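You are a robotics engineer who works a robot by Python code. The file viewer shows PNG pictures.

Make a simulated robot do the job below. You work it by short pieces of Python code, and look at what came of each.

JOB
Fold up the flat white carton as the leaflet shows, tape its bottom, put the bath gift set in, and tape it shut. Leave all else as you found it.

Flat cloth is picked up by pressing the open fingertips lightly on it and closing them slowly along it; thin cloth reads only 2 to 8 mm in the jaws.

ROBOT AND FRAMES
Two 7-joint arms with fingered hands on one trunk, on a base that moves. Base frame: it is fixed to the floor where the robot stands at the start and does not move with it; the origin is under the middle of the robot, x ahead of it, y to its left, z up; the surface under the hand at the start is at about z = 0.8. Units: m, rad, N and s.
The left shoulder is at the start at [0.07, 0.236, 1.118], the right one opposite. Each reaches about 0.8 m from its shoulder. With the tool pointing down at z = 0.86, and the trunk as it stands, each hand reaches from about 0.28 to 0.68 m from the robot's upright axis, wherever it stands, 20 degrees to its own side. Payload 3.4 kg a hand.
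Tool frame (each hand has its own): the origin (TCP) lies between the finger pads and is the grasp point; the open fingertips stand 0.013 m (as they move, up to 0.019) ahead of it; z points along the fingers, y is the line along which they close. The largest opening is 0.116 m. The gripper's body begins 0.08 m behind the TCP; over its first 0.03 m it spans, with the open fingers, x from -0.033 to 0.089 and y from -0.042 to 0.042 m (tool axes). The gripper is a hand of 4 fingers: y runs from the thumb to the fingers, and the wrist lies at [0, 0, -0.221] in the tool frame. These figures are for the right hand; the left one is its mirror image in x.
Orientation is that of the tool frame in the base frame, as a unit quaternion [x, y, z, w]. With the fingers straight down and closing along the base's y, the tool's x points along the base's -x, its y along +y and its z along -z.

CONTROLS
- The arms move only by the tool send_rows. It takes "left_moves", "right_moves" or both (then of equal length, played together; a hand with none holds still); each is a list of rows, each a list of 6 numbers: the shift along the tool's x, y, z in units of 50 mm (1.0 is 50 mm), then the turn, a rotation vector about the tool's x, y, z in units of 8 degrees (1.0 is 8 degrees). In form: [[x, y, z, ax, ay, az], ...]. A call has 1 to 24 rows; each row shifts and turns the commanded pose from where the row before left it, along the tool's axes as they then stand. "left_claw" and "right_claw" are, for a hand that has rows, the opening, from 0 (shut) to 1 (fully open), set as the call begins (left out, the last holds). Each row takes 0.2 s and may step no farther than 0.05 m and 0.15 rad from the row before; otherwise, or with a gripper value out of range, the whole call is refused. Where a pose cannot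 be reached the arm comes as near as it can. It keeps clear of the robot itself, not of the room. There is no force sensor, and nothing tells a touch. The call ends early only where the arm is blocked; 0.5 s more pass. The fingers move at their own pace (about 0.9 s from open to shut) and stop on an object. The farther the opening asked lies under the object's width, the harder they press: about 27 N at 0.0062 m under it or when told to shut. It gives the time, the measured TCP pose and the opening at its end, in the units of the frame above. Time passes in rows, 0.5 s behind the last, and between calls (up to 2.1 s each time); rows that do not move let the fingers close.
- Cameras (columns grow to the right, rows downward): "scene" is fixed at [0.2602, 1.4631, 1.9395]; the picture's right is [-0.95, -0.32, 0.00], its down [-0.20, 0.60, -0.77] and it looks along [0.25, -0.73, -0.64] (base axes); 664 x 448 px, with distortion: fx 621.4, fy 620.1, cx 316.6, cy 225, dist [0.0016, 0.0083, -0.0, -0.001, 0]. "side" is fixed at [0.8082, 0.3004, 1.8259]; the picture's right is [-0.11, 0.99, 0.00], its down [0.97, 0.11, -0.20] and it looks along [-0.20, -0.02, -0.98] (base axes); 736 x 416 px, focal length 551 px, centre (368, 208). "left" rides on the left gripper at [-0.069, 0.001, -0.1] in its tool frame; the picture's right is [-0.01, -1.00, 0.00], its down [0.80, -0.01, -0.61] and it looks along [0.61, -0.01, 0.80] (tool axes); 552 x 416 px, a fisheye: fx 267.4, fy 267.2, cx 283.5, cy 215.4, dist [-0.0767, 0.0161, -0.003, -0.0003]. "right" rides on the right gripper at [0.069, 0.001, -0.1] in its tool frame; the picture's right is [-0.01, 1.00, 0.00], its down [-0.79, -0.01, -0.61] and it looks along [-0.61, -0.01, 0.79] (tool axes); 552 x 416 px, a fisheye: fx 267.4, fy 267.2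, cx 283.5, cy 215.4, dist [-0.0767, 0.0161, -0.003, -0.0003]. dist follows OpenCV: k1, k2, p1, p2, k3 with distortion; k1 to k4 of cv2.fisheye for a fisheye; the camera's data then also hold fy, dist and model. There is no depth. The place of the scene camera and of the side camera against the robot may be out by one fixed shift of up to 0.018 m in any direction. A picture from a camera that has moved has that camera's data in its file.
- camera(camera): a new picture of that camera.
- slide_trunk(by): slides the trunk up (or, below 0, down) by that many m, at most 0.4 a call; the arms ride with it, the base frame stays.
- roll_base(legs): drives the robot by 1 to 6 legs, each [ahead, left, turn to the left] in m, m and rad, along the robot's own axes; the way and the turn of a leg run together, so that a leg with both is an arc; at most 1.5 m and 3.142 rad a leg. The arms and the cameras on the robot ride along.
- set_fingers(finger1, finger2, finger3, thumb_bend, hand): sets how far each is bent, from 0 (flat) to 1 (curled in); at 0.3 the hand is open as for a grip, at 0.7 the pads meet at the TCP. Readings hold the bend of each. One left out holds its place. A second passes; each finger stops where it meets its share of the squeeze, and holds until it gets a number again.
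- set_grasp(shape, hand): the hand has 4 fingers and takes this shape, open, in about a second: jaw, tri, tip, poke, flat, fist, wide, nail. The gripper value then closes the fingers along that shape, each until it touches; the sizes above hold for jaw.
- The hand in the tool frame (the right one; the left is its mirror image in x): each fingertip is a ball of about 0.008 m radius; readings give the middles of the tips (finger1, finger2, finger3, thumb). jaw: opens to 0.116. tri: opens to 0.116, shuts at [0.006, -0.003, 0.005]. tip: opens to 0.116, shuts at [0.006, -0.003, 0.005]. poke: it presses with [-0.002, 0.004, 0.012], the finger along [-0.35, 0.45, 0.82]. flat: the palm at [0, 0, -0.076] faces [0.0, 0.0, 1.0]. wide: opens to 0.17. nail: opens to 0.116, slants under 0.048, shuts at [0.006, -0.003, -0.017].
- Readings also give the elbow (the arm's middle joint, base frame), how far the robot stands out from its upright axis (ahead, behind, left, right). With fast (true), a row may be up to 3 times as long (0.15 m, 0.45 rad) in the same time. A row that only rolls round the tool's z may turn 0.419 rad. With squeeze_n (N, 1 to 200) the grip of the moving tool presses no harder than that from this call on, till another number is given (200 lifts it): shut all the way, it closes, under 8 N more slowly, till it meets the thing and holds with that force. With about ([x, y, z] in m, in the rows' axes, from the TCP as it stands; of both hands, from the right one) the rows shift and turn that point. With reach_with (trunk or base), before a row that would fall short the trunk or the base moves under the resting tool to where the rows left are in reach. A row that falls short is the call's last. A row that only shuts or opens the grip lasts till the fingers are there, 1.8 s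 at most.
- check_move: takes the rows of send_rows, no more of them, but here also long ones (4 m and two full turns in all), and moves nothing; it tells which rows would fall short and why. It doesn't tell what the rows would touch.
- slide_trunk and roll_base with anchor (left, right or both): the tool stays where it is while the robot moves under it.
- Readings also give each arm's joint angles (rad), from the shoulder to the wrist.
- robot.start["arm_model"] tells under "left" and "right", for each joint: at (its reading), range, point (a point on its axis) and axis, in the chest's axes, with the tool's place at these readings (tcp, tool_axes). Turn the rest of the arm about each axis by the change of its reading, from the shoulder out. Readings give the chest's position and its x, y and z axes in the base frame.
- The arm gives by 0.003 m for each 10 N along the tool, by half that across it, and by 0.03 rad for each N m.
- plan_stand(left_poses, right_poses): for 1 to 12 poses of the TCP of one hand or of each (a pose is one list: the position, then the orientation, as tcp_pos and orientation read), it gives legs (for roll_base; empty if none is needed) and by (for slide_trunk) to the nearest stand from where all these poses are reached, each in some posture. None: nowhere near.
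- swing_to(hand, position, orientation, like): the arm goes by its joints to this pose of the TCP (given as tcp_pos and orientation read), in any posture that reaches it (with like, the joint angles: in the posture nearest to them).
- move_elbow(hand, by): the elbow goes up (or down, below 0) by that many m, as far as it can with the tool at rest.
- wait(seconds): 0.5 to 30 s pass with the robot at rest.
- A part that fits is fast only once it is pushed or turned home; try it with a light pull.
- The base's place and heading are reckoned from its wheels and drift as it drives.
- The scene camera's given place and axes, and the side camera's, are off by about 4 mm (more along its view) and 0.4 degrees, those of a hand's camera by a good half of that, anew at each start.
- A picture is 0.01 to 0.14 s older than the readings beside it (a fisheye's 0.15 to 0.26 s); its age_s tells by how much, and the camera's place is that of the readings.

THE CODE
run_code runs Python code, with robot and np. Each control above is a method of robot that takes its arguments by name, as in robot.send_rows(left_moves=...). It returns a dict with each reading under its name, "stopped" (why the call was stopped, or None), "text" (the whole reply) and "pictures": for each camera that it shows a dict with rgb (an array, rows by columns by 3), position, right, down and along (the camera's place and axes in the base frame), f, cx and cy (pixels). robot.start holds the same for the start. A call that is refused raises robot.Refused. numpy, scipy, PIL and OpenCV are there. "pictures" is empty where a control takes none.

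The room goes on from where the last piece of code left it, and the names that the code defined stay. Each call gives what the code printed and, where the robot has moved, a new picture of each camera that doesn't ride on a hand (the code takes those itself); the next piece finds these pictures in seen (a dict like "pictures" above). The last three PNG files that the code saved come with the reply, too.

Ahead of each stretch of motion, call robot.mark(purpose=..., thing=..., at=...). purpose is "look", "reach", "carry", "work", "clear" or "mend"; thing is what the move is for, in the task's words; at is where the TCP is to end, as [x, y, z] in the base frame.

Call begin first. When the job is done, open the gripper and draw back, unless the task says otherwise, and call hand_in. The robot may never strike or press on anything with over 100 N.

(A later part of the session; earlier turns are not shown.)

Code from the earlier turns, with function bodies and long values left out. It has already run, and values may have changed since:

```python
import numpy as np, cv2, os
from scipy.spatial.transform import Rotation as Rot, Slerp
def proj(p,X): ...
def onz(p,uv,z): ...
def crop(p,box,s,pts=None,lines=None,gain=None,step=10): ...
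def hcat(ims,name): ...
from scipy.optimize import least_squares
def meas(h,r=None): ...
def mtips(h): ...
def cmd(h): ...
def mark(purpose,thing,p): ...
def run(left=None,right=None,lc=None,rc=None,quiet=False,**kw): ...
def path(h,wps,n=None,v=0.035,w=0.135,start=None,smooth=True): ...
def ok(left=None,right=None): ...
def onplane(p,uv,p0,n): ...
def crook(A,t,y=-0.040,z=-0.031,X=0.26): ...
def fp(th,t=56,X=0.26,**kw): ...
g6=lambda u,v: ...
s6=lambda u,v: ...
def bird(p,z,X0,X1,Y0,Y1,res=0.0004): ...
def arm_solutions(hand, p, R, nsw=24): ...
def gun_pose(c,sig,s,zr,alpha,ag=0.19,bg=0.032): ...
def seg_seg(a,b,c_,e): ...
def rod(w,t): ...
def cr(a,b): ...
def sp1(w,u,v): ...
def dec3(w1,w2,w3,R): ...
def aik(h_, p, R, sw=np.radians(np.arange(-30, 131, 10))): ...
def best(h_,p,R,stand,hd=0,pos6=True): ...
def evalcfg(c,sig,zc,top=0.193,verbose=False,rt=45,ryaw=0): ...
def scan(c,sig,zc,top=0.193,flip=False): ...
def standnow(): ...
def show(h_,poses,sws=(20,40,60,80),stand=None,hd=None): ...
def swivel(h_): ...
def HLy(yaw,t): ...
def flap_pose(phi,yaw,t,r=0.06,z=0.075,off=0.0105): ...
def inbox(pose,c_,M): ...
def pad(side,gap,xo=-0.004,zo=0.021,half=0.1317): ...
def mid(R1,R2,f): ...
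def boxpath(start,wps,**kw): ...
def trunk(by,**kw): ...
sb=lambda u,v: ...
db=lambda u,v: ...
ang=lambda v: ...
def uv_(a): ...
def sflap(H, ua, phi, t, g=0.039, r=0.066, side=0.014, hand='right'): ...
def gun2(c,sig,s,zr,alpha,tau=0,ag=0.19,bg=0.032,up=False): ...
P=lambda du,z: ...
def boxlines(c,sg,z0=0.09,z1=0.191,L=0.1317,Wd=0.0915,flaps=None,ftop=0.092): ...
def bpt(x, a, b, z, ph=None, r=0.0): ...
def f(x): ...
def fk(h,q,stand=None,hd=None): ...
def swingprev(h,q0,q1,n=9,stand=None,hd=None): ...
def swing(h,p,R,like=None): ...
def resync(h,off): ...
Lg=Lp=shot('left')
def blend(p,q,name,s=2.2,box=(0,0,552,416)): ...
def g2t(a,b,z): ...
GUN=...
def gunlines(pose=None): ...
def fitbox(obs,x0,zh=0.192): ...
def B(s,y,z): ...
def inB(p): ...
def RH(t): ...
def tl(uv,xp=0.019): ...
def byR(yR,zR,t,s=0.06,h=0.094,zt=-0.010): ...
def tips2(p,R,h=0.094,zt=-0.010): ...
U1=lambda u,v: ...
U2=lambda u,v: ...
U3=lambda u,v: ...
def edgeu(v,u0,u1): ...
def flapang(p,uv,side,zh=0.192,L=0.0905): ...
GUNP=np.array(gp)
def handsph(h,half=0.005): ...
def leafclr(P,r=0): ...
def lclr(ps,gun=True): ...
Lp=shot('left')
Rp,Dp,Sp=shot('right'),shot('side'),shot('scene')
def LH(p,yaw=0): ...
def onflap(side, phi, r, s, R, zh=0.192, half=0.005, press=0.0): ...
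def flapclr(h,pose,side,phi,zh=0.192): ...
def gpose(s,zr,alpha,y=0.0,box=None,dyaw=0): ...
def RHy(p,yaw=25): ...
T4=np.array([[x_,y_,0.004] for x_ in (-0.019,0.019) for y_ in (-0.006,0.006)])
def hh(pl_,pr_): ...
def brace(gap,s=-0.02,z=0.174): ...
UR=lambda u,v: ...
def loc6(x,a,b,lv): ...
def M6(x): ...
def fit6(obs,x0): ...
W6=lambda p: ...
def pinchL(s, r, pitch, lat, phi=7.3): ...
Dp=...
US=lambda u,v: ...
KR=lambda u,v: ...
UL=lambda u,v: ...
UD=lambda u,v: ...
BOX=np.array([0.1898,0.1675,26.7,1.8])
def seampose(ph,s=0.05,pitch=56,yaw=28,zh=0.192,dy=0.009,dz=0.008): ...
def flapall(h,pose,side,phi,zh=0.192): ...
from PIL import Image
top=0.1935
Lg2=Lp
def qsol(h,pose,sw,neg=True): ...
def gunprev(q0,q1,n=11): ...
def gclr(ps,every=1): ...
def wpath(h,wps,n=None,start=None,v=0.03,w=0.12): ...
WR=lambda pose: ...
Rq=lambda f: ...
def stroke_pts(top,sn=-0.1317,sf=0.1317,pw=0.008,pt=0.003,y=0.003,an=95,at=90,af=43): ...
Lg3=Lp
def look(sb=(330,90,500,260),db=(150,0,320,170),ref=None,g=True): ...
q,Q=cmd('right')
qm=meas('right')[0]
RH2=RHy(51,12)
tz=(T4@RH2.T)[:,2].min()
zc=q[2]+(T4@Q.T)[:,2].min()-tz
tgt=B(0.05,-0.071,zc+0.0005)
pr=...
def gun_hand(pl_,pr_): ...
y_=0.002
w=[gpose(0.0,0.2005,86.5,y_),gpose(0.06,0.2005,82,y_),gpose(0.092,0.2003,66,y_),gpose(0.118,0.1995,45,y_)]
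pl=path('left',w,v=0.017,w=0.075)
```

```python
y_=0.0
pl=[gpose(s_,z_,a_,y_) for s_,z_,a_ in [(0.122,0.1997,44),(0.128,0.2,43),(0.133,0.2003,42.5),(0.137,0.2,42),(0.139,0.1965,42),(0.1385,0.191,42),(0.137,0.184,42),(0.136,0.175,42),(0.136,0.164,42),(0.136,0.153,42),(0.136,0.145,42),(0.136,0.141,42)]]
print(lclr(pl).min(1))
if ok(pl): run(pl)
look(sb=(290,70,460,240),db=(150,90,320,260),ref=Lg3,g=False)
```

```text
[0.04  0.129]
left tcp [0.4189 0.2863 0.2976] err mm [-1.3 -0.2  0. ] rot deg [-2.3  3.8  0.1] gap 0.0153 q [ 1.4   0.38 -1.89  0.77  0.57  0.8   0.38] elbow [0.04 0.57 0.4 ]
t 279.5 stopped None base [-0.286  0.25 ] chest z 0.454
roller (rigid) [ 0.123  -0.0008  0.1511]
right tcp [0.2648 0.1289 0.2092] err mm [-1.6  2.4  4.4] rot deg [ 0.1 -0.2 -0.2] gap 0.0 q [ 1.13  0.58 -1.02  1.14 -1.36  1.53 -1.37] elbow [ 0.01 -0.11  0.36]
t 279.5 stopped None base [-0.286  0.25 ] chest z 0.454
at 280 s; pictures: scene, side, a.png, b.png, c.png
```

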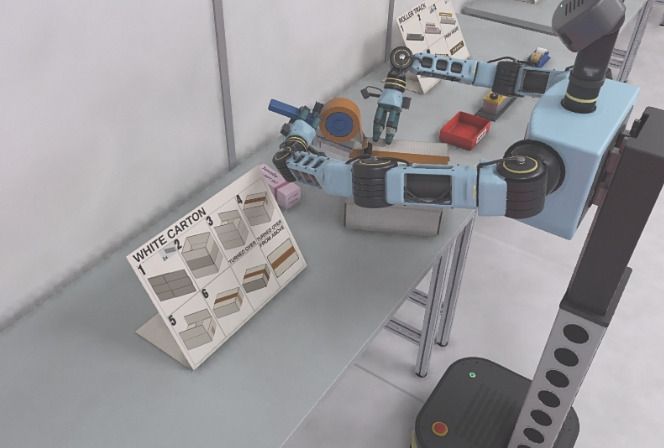

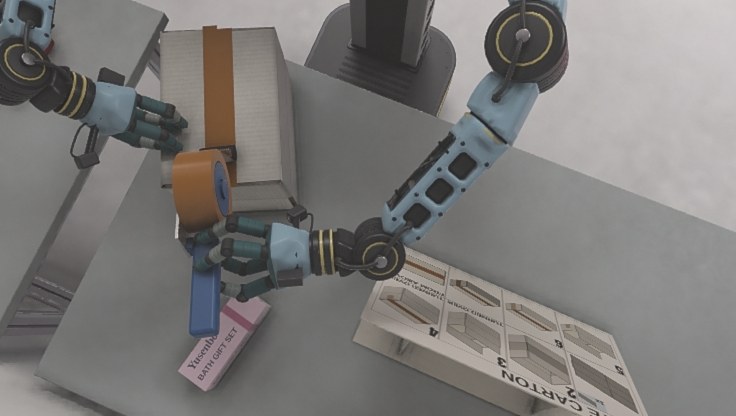

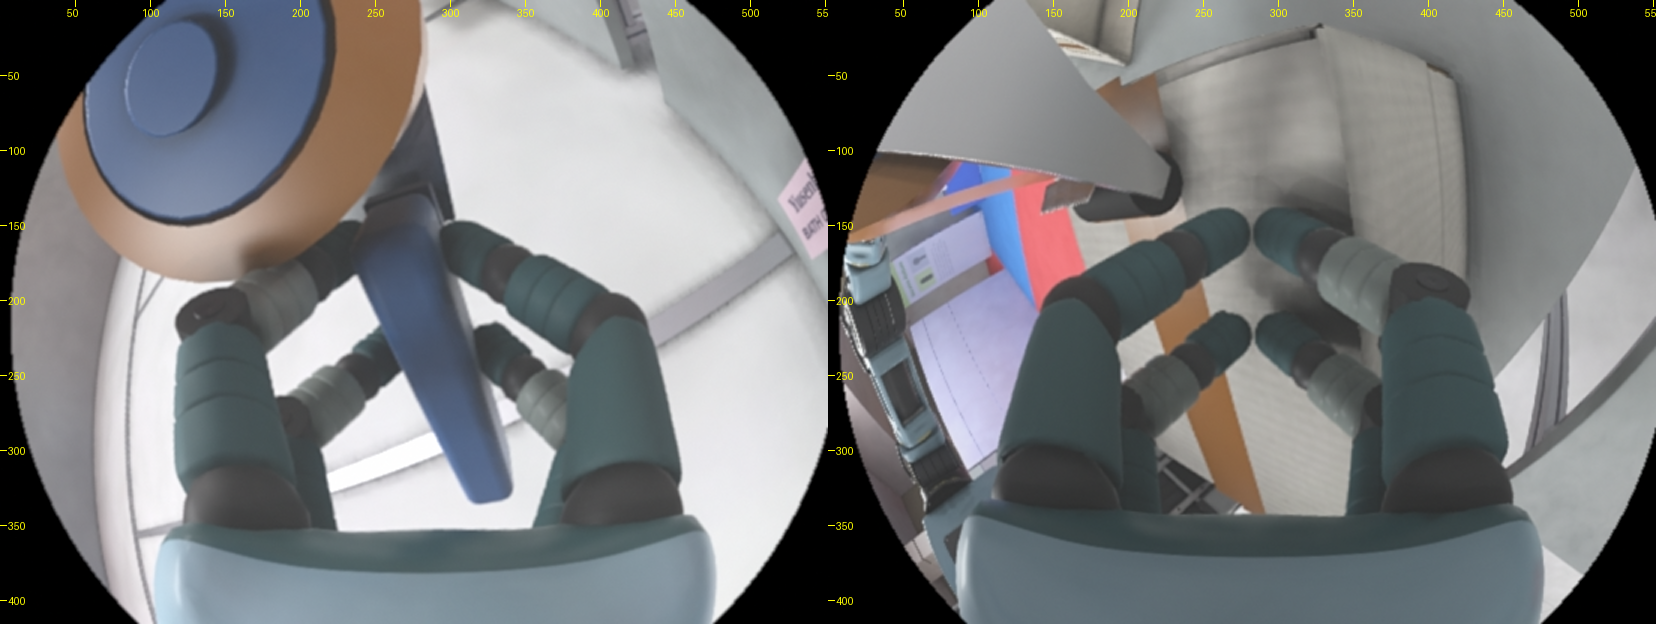

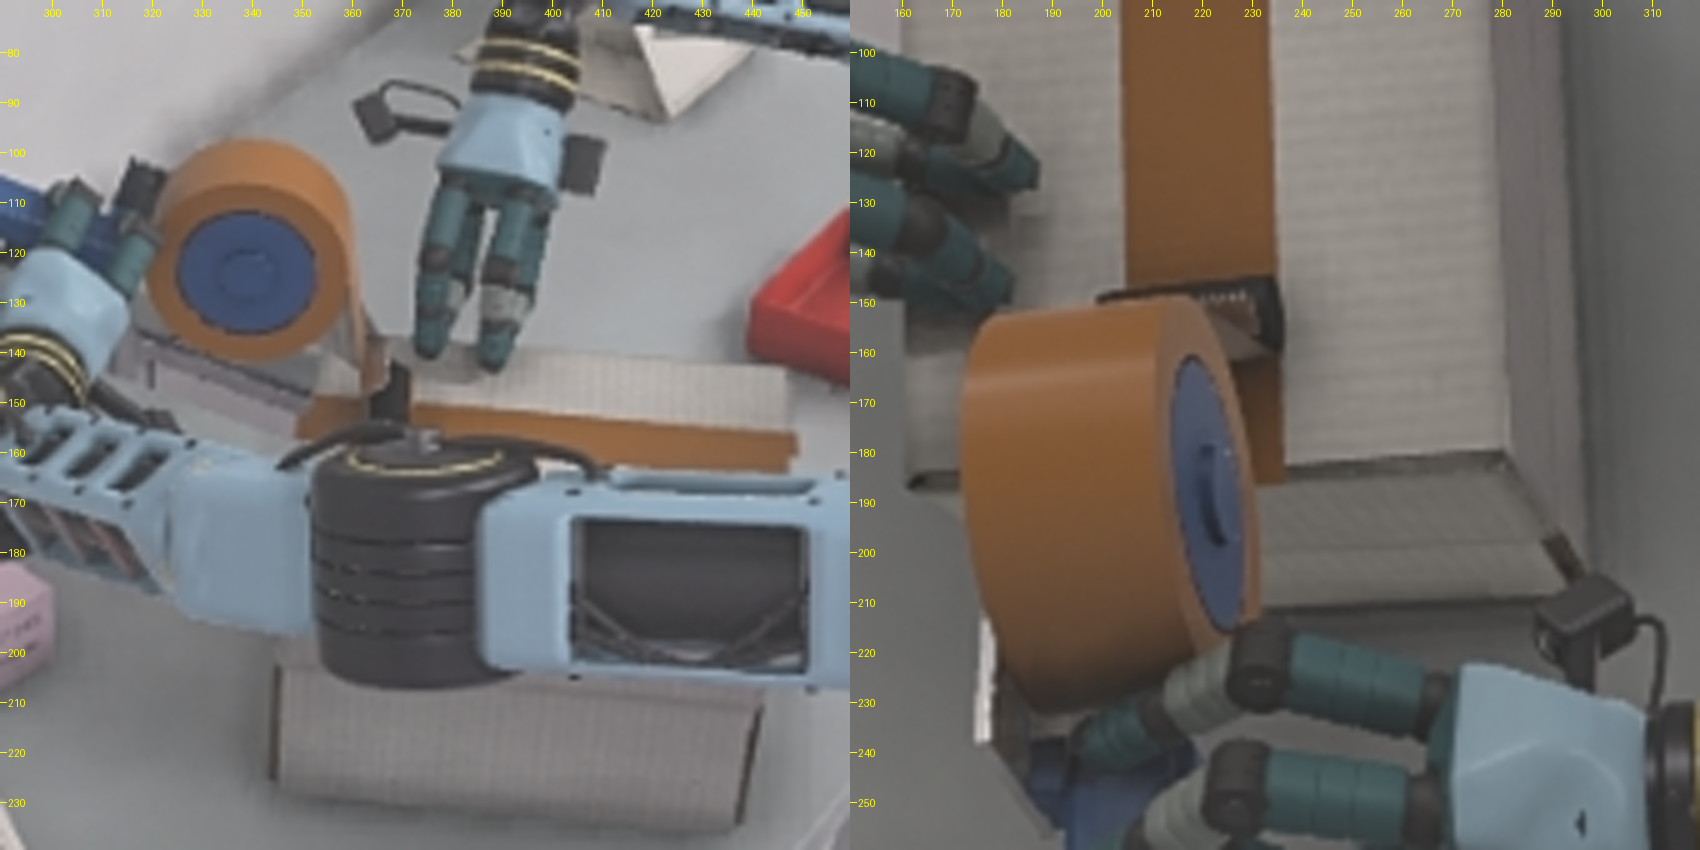

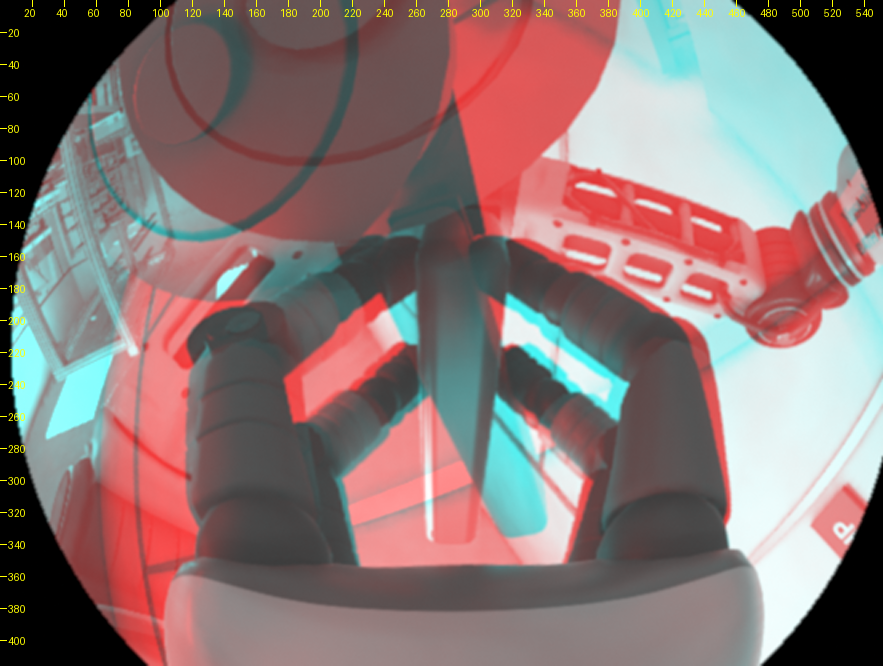

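```python
pl=[gpose(s_,z_,a_,y_) for s_,z_,a_ in [(0.136,0.146,42),(0.135,0.157,42),(0.133,0.171,42),(0.130,0.185,42),(0.127,0.195,42),(0.125,0.2005,42),(0.124,0.2025,42)]]
mark('mend','tape dispenser',pl[-1][0])
if ok(pl): run(pl)
look(sb=(290,70,460,240),db=(150,90,320,260),ref=Lg3,g=True)
```

```text
left tcp [0.4093 0.2831 0.3558] err mm [-0.2  1.9 -3.3] rot deg [ 0.2 -0.1  0.2] gap 0.0165 q [ 1.55  0.49 -1.91  1.02  0.58  0.67  0.33] elbow [0.04 0.59 0.44]
t 281.8 stopped None base [-0.286  0.25 ] chest z 0.458
roller (rigid) [0.1252 0.0018 0.1988]
right tcp [0.265  0.1287 0.2089] err mm [-1.4  2.2  4.1] rot deg [ 0.1 -0.1 -0.1] gap 0.0 q [ 1.12  0.58 -1.02  1.14 -1.36  1.52 -1.37] elbow [ 0.01 -0.11  0.36]
t 281.8 stopped None base [-0.286  0.25 ] chest z 0.458
at 282 s; pictures: scene, side, a.png, b.png, c.png
```

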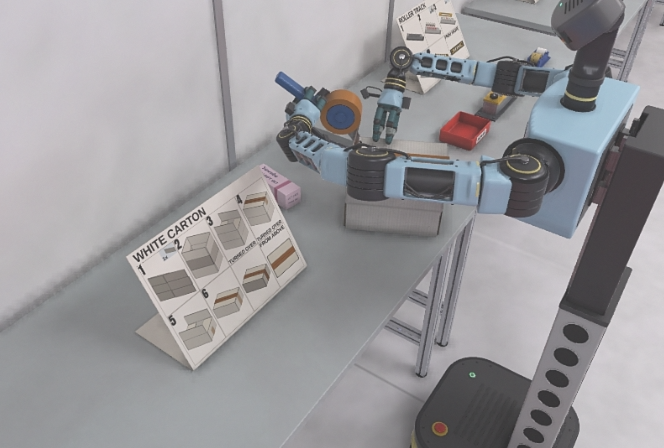

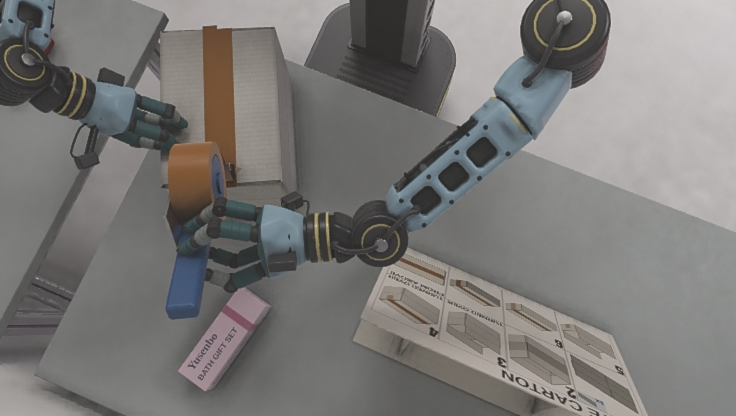

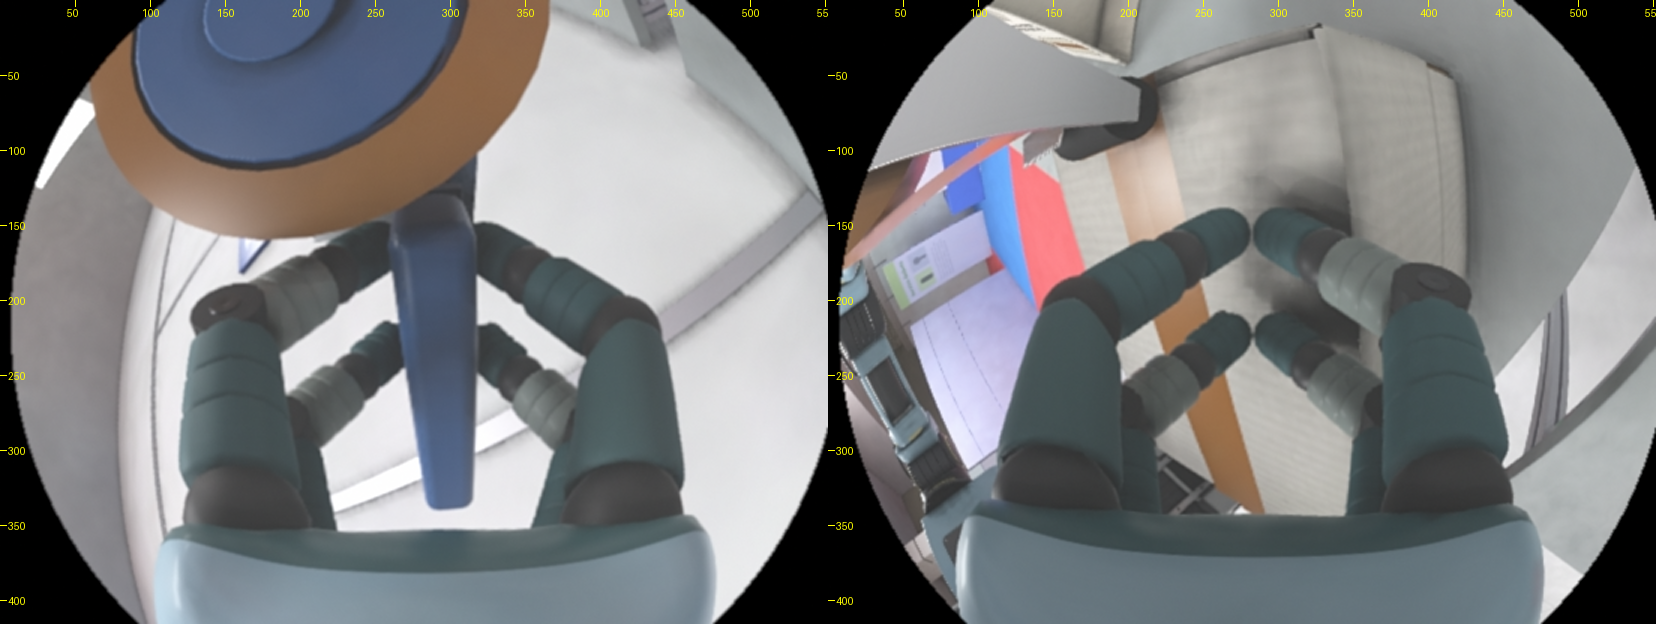

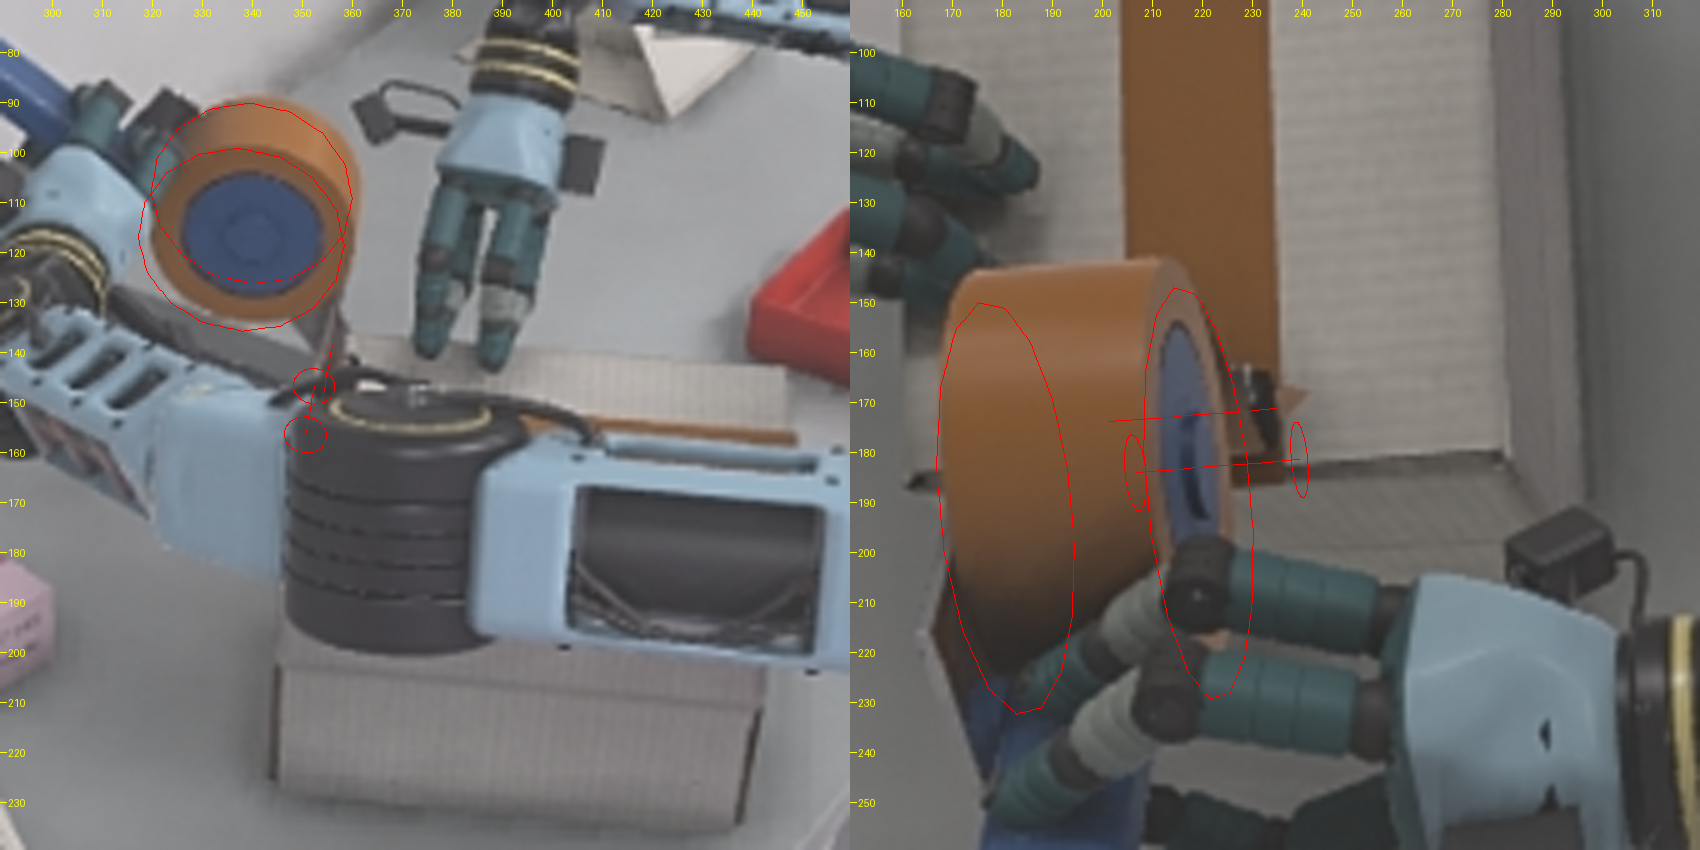

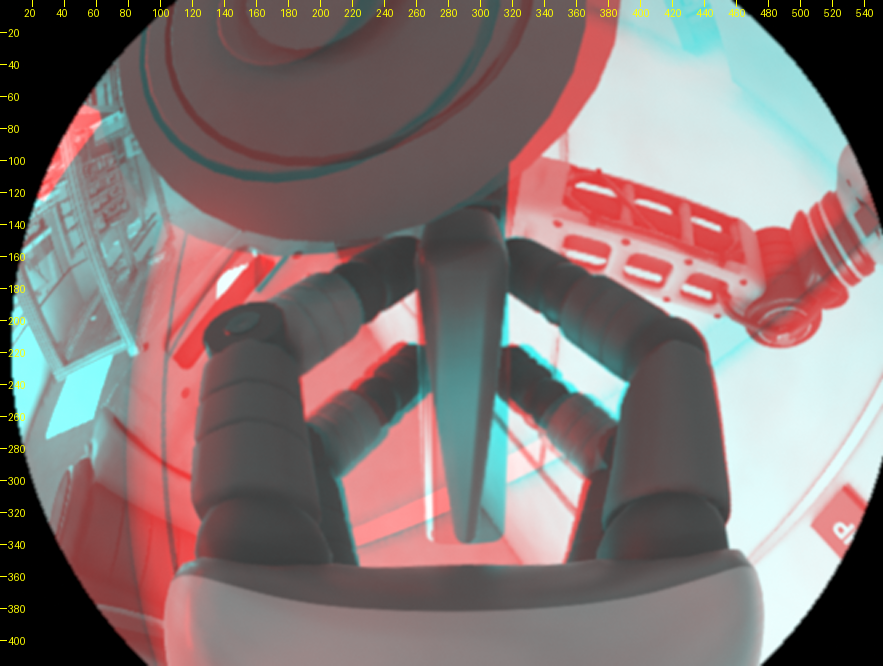

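```python
from scipy import ndimage as ndi
def bluemask(p):
    a=np.asarray(p['rgb'],float); b=(a[...,2]-a[...,0])/(a.sum(2)+1)*3; g=(a[...,2]-a[...,1])/(a.sum(2)+1)*3
    return ndi.gaussian_filter(np.minimum(b/0.3,g/0.2),0.8)
def brownmask(p):
    a=np.asarray(p['rgb'],float); return ndi.gaussian_filter((a[...,0]-a[...,2])/(a.sum(2)+1)*3/0.25,0.8)
def contour(m,seed):
    lab,n=ndi.label(m>1); k=lab[seed[1],seed[0]]; mm=ndi.binary_fill_holes(lab==k)
    cs,_=cv2.findContours(mm.astype(np.uint8),cv2.RETR_EXTERNAL,cv2.CHAIN_APPROX_NONE); return max(cs,key=len)[:,0].astype(float)
def intool(p,pose):
    q=dict(p); q['position']=pose[1].T@(np.array(p['position'])-pose[0])
    for k in ('right','down','along'): q[k]=pose[1].T@np.array(p[k])
    return q
LT=intool(Lp,meas('left')); print(LT['position'],LT['along'])
ims=[]
for p in (Lg,Lp):
    im=np.asarray(p['rgb']).clip(0,255).astype(np.uint8).copy()
    for sd in ((200,60),(288,250)):
        c=contour(bluemask(p),sd).astype(int); im[c[:,1],c[:,0]]=(255,0,0)
    ims.append(Image.fromarray(im).resize((828,624)))
hcat(ims,'a.png')
crop(Rp,(110,20,260,130),8,lines=gunlines(),gain=True).save('b.png')
```

```text
[-0.0708 -0.0001 -0.0994] [ 0.6071 -0.0051  0.7946]
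at 282 s; pictures: a.png, b.png
```

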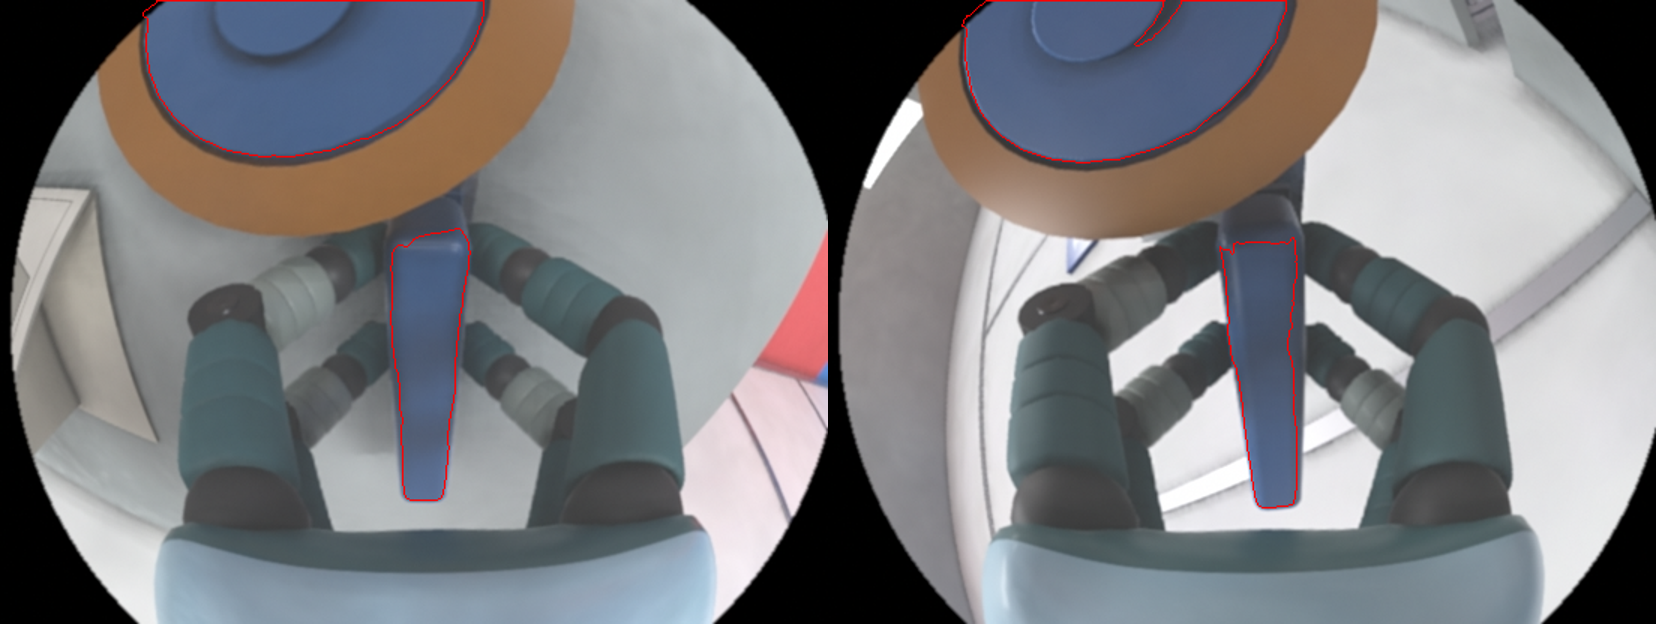

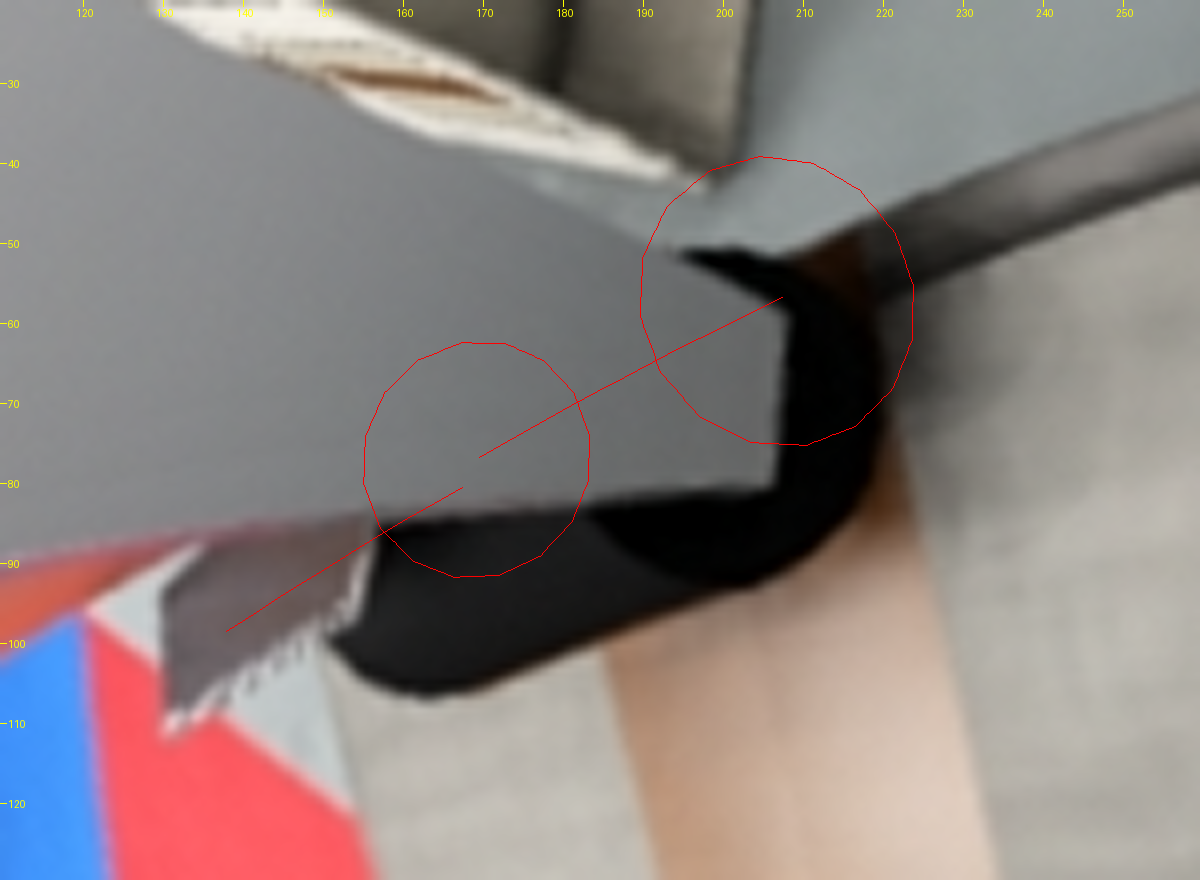

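```python
def edges(p):
    c=contour(brownmask(p),(110,100) if brownmask(p)[100,110]>1 else (150,170))
    return c
def gun_feats(p):
    hub=contour(bluemask(p),(180,80)); hub=hub[(hub[:,1]>14)]
    # keep the outer rim only
    hull=cv2.convexHull(hub.astype(np.float32)); dd=np.array([cv2.pointPolygonTest(hull,(float(u),float(v)),True) for u,v in hub]); hub=hub[dd<1.5]
    hd=contour(bluemask(p),(290,250)); e=hd[hd[:,1]>hd[:,1].max()-2.5]; end=np.array([(hd[hd[:,1]>hd[:,1].max()-8][:,0].min()+hd[hd[:,1]>hd[:,1].max()-8][:,0].max())/2,hd[:,1].max()])
    mids=[np.array([(hd[hd[:,1]==v][:,0].min()+hd[hd[:,1]==v][:,0].max())/2,v]) for v in (180,200,240,280,310)]
    return hub[::6],end,np.array(mids)
hub0,end0,mid0=gun_feats(Lg); ZH=-0.0242; ZT=-0.011
H0=np.array([onplane(LT,u,[0,0,ZH],[0,0,1.]) for u in hub0])
sc_=least_squares(lambda x:np.hypot(H0[:,0]-x[0],H0[:,1]-x[1])-x[2],[-0.09,0.026,0.035]); HUBC=np.r_[sc_.x[:2],ZH]; HUBR=sc_.x[2]; print(sc_.x,sc_.fun.std())
E0=onplane(LT,end0,[0,0,ZT],[0,0,1.]); M0=np.array([onplane(LT,u,[0,0,ZT],[0,0,1.]) for u in mid0]); print(E0,M0[:,:2].round(4))
def gunfit(p,verbose=True):
    hub,end,mids=gun_feats(p)
    def f_(x):
        Rr=Rot.from_rotvec(x[:3]).as_matrix(); t=x[3:]; n=Rr[:,2]; c=Rr@HUBC+t
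        o=[(np.linalg.norm(onplane(LT,u,c,n)-c)-HUBR)*1000 for u in hub]
        o+=list((proj(LT,Rr@E0+t)[0]-end)*1.5)
        for u in mids:
            q=Rr.T@(onplane(LT,u,Rr@[0,0,ZT]+t,n)-t); o.append((q[1]-np.polyval(np.polyfit(M0[:,0],M0[:,1],1),q[0]))*1000)
        return np.r_[o,x[0]*20,t*100]
    s=least_squares(f_,np.zeros(6)); Rr=Rot.from_rotvec(s.x[:3]).as_matrix()
    if verbose: print('rot deg',np.degrees(s.x[:3]).round(1),'t mm',(s.x[3:]*1000).round(1),'rms %.2f'%s.fun.std())
    return s.x[3:],Rr
def gunpose(p=None):
    t,Rr=gunfit(p or Lp); a,R=meas('left'); return a+R@t,R@Rr
gunfit(Lg2); gunfit(Lg3)
gp=gunpose(); print('roller',inB(gp[0]+gp[1]@GUN['rol']).round(4))
hcat([crop(Rp,(110,20,260,130),6,lines=gunlines(gp),gain=True),crop(Dp,(160,130,270,240),6,lines=gunlines(gp),gain=True)],'b.png')
```

```text
[-0.0907  0.0248  0.0362] 0.00021580648187178943
[ 0.1024 -0.0006 -0.011 ] [[-0.0202 -0.0013]
 [-0.011  -0.001 ]
 [ 0.0106 -0.0006]
 [ 0.0395 -0.0011]
 [ 0.0699 -0.0007]]
rot deg [ 1.8  0.2 -0.3] t mm [-0.5 -1.7 -1.6] rms 0.24
rot deg [-9.  24.4  2.7] t mm [  3.5   4.4 -24.1] rms 0.82
rot deg [20.2 -5.9 -2.5] t mm [ -5.2  -7.6 -16.9] rms 2.45
roller [0.1176 0.0488 0.1996]
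at 282 s; pictures: b.png
```

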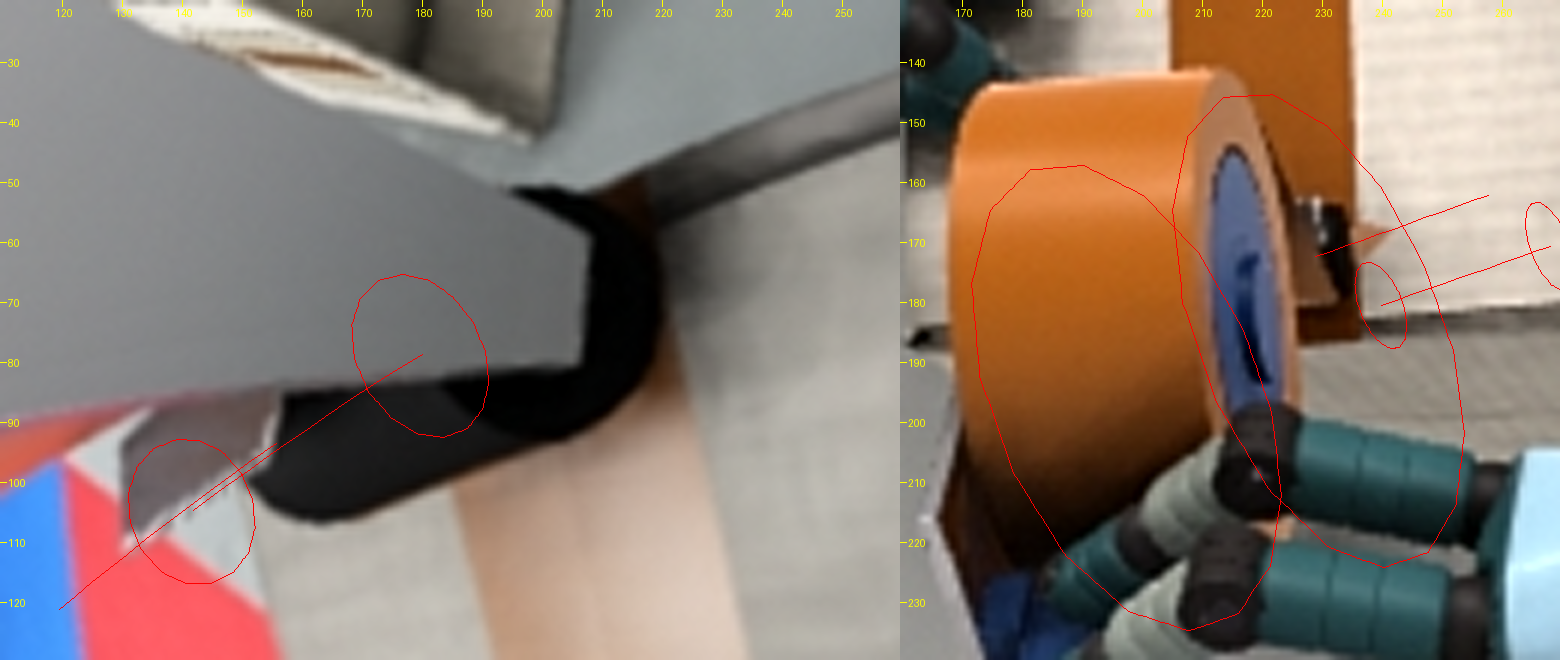

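```python
def rollerfit(ptsF,ptsN,side=None,x0=(0.11,0,0.206,0,0.0125)):
    def f_(x):
        c=B(*x[:3]); ax=uv_(BOX[2]+90+x[3]); o=[]
        for pts,sg in ((ptsF,-1),(ptsN,1)):
            cc=c+sg*0.025*ax; o+=[(np.linalg.norm(onplane(Rp,u,cc,ax)-cc)-x[4])*1500 for u in pts]
        if side is not None: o+=list(proj(Dp,c+0.025*ax-[0.005,0.003,0])[0]-side)
        return np.r_[o,x[3]*0.2]
    s=least_squares(f_,x0); print(s.x.round(4),s.fun.round(1)); return s.x
rollerfit([(196,51),(207,52.5),(216,60),(220,72),(216,84),(206,91.5),(195,92),(185,86)],[(150.5,100),(156,105),(163,106.5)],side=(233,171.5))
rollerfit([(196,51),(207,52.5),(216,60),(220,72),(216,84),(206,91.5),(195,92),(185,86)],[(150.5,100),(156,105),(163,106.5)])
for uv in ((217,48.5),(219,56),(317.5,21)): print(inB(onz(Rp,uv,0.1925)).round(4))
```

```text
[ 0.1165 -0.0045  0.2091 -0.313   0.0121] [ 0.1 -0.2 -0.1  0.4 -0.2 -0.4  0.1  0.6 -0.7 -0.   0.5  0.3 -0.4 -0.1]
[0.117  0.0008 0.2057 0.4163 0.0128] [-0.1 -0.2  0.1  0.5 -0.2 -0.4 -0.   0.4 -0.1  0.1 -0.   0.1]
[ 0.1293 -0.0252  0.1925]
[ 0.1242 -0.0256  0.1925]
[ 0.1259 -0.0913  0.1925]
at 282 s; pictures: none, as the robot has not moved
```

```python
y_=0.001
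pl=[gpose(s_,z_,a_,y_) for s_,z_,a_ in [(0.128,0.1995,42),(0.136,0.199,42),(0.143,0.1985,42),(0.148,0.1965,42),(0.151,0.1915,42),(0.151,0.185,42),(0.147,0.18,42),(0.143,0.178,42)]]
mark('work','tape on the bottom of the carton',gpose(0.135,0.138,42,y_)[0])
if ok(pl): run(pl)
look(sb=(290,70,460,240),db=(150,90,320,260),ref=Lg3,g=False)
```

```text
left tcp [0.4256 0.2904 0.3302] err mm [-0.4 -0.1 -4.4] rot deg [0.3 0.  0.3] gap 0.0166 q [ 1.48  0.4  -1.91  0.82  0.55  0.77  0.36] elbow [0.04 0.57 0.43]
t 284.0 stopped None base [-0.285  0.25 ] chest z 0.458
roller (rigid) [0.1429 0.0011 0.1734]
right tcp [0.265  0.1285 0.2089] err mm [-1.3  2.   4.1] rot deg [ 0.1 -0.1 -0. ] gap 0.0 q [ 1.12  0.58 -1.02  1.14 -1.36  1.52 -1.37] elbow [ 0.01 -0.12  0.37]
t 284.0 stopped None base [-0.285  0.25 ] chest z 0.458
at 284 s; pictures: scene, side, a.png, b.png, c.png
```

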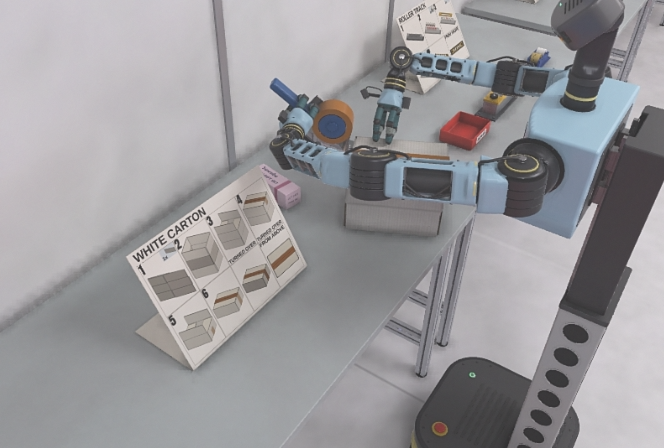

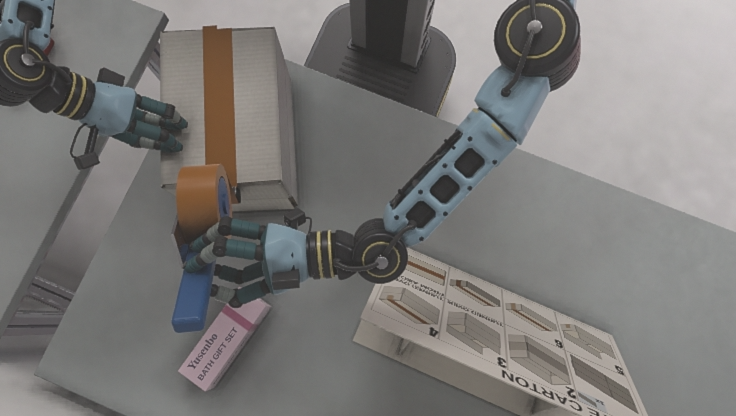

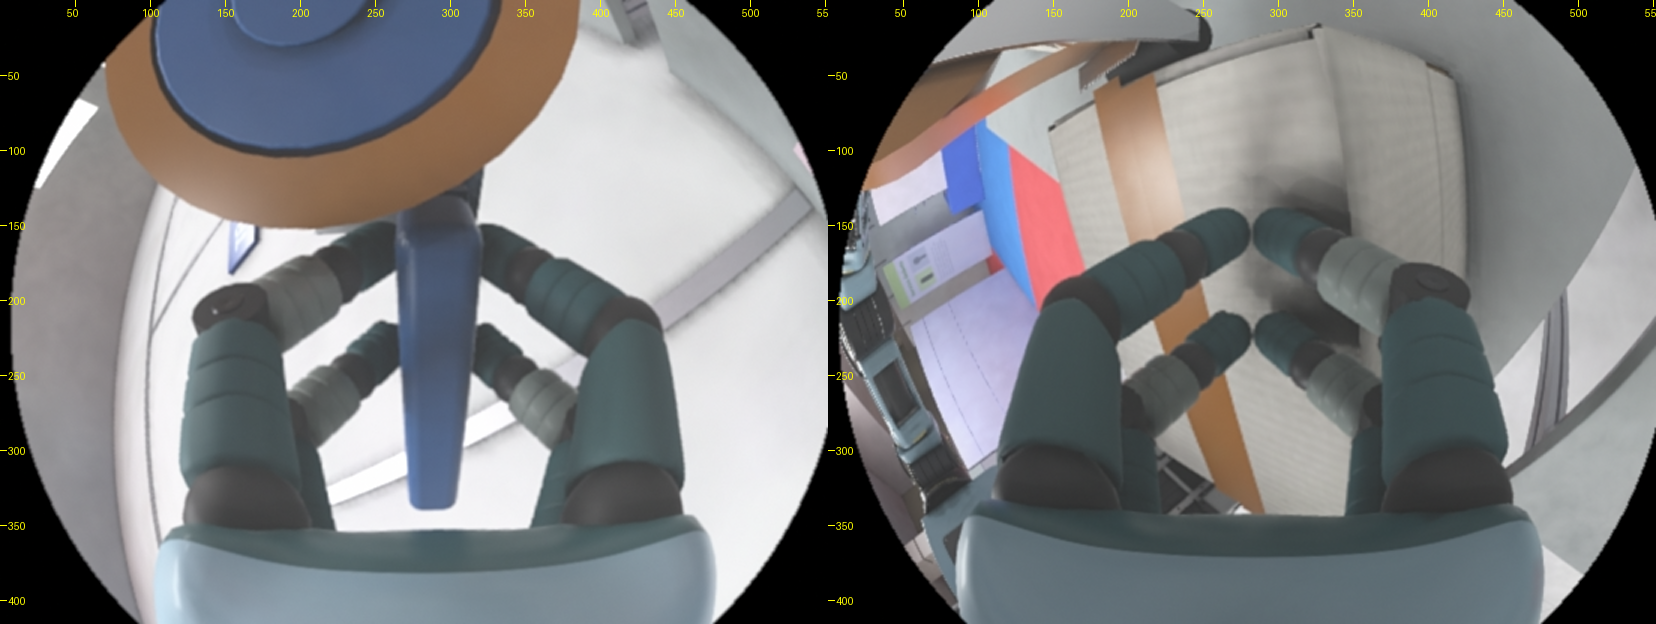

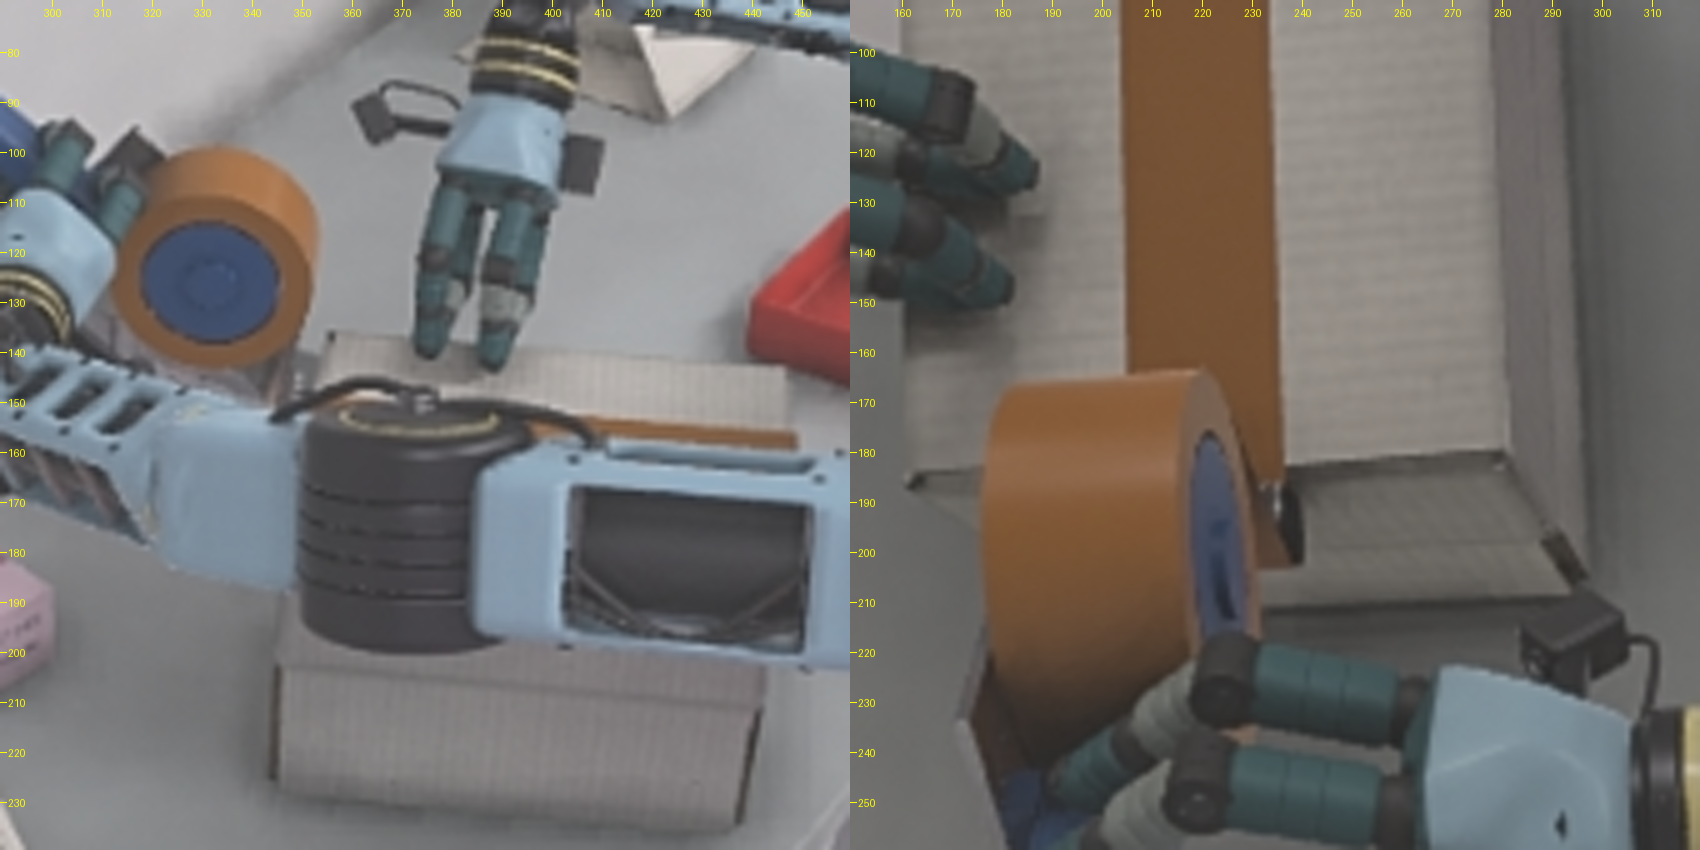

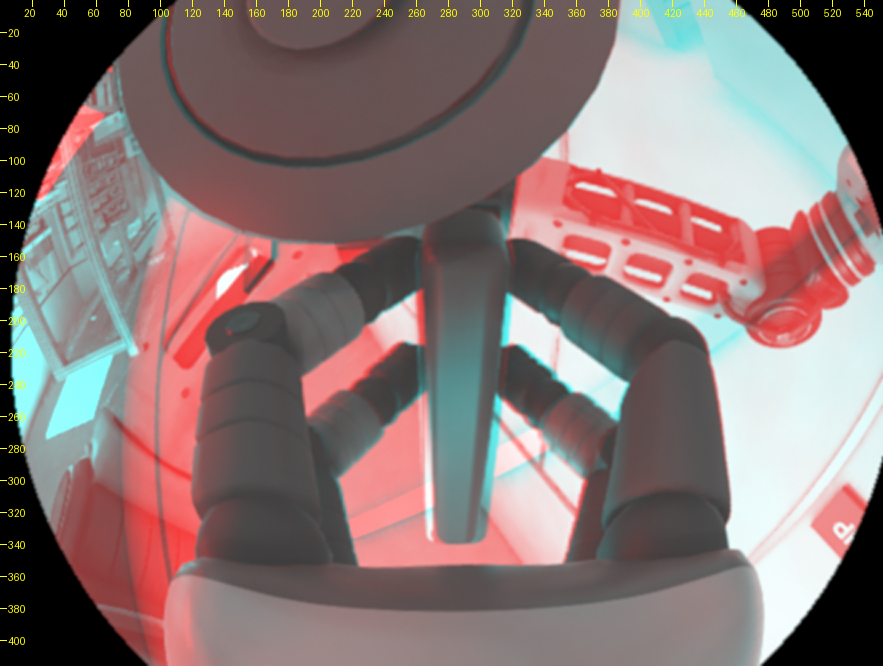

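```python
pl=[gpose(s_,z_,a_,y_) for s_,z_,a_ in [(0.138,0.178,41.5),(0.134,0.176,41),(0.134,0.169,41),(0.134,0.159,41),(0.134,0.149,41),(0.134,0.143,41),(0.134,0.141,41)]]
print(lclr(pl).min(1))
if ok(pl): run(pl)
look(sb=(290,70,460,240),db=(150,120,320,290),ref=Lg3,g=False)
```

```text
[0.039 0.129]
left tcp [0.4213 0.2881 0.2923] err mm [ 0.9  0.4 -3.1] rot deg [ 0.  -0.1  0.4] gap 0.0175 q [ 1.39  0.36 -1.88  0.74  0.55  0.81  0.32] elbow [0.05 0.56 0.4 ]
t 285.8 stopped None base [-0.286  0.25 ] chest z 0.458
roller (rigid) [0.1351 0.0001 0.1378]
right tcp [0.265  0.1287 0.2089] err mm [-1.4  2.2  4.1] rot deg [ 0.1 -0.1 -0. ] gap 0.0 q [ 1.12  0.58 -1.02  1.15 -1.36  1.52 -1.37] elbow [ 0.01 -0.11  0.37]
t 285.8 stopped None base [-0.286  0.25 ] chest z 0.458
at 286 s; pictures: scene, side, a.png, b.png, c.png
```

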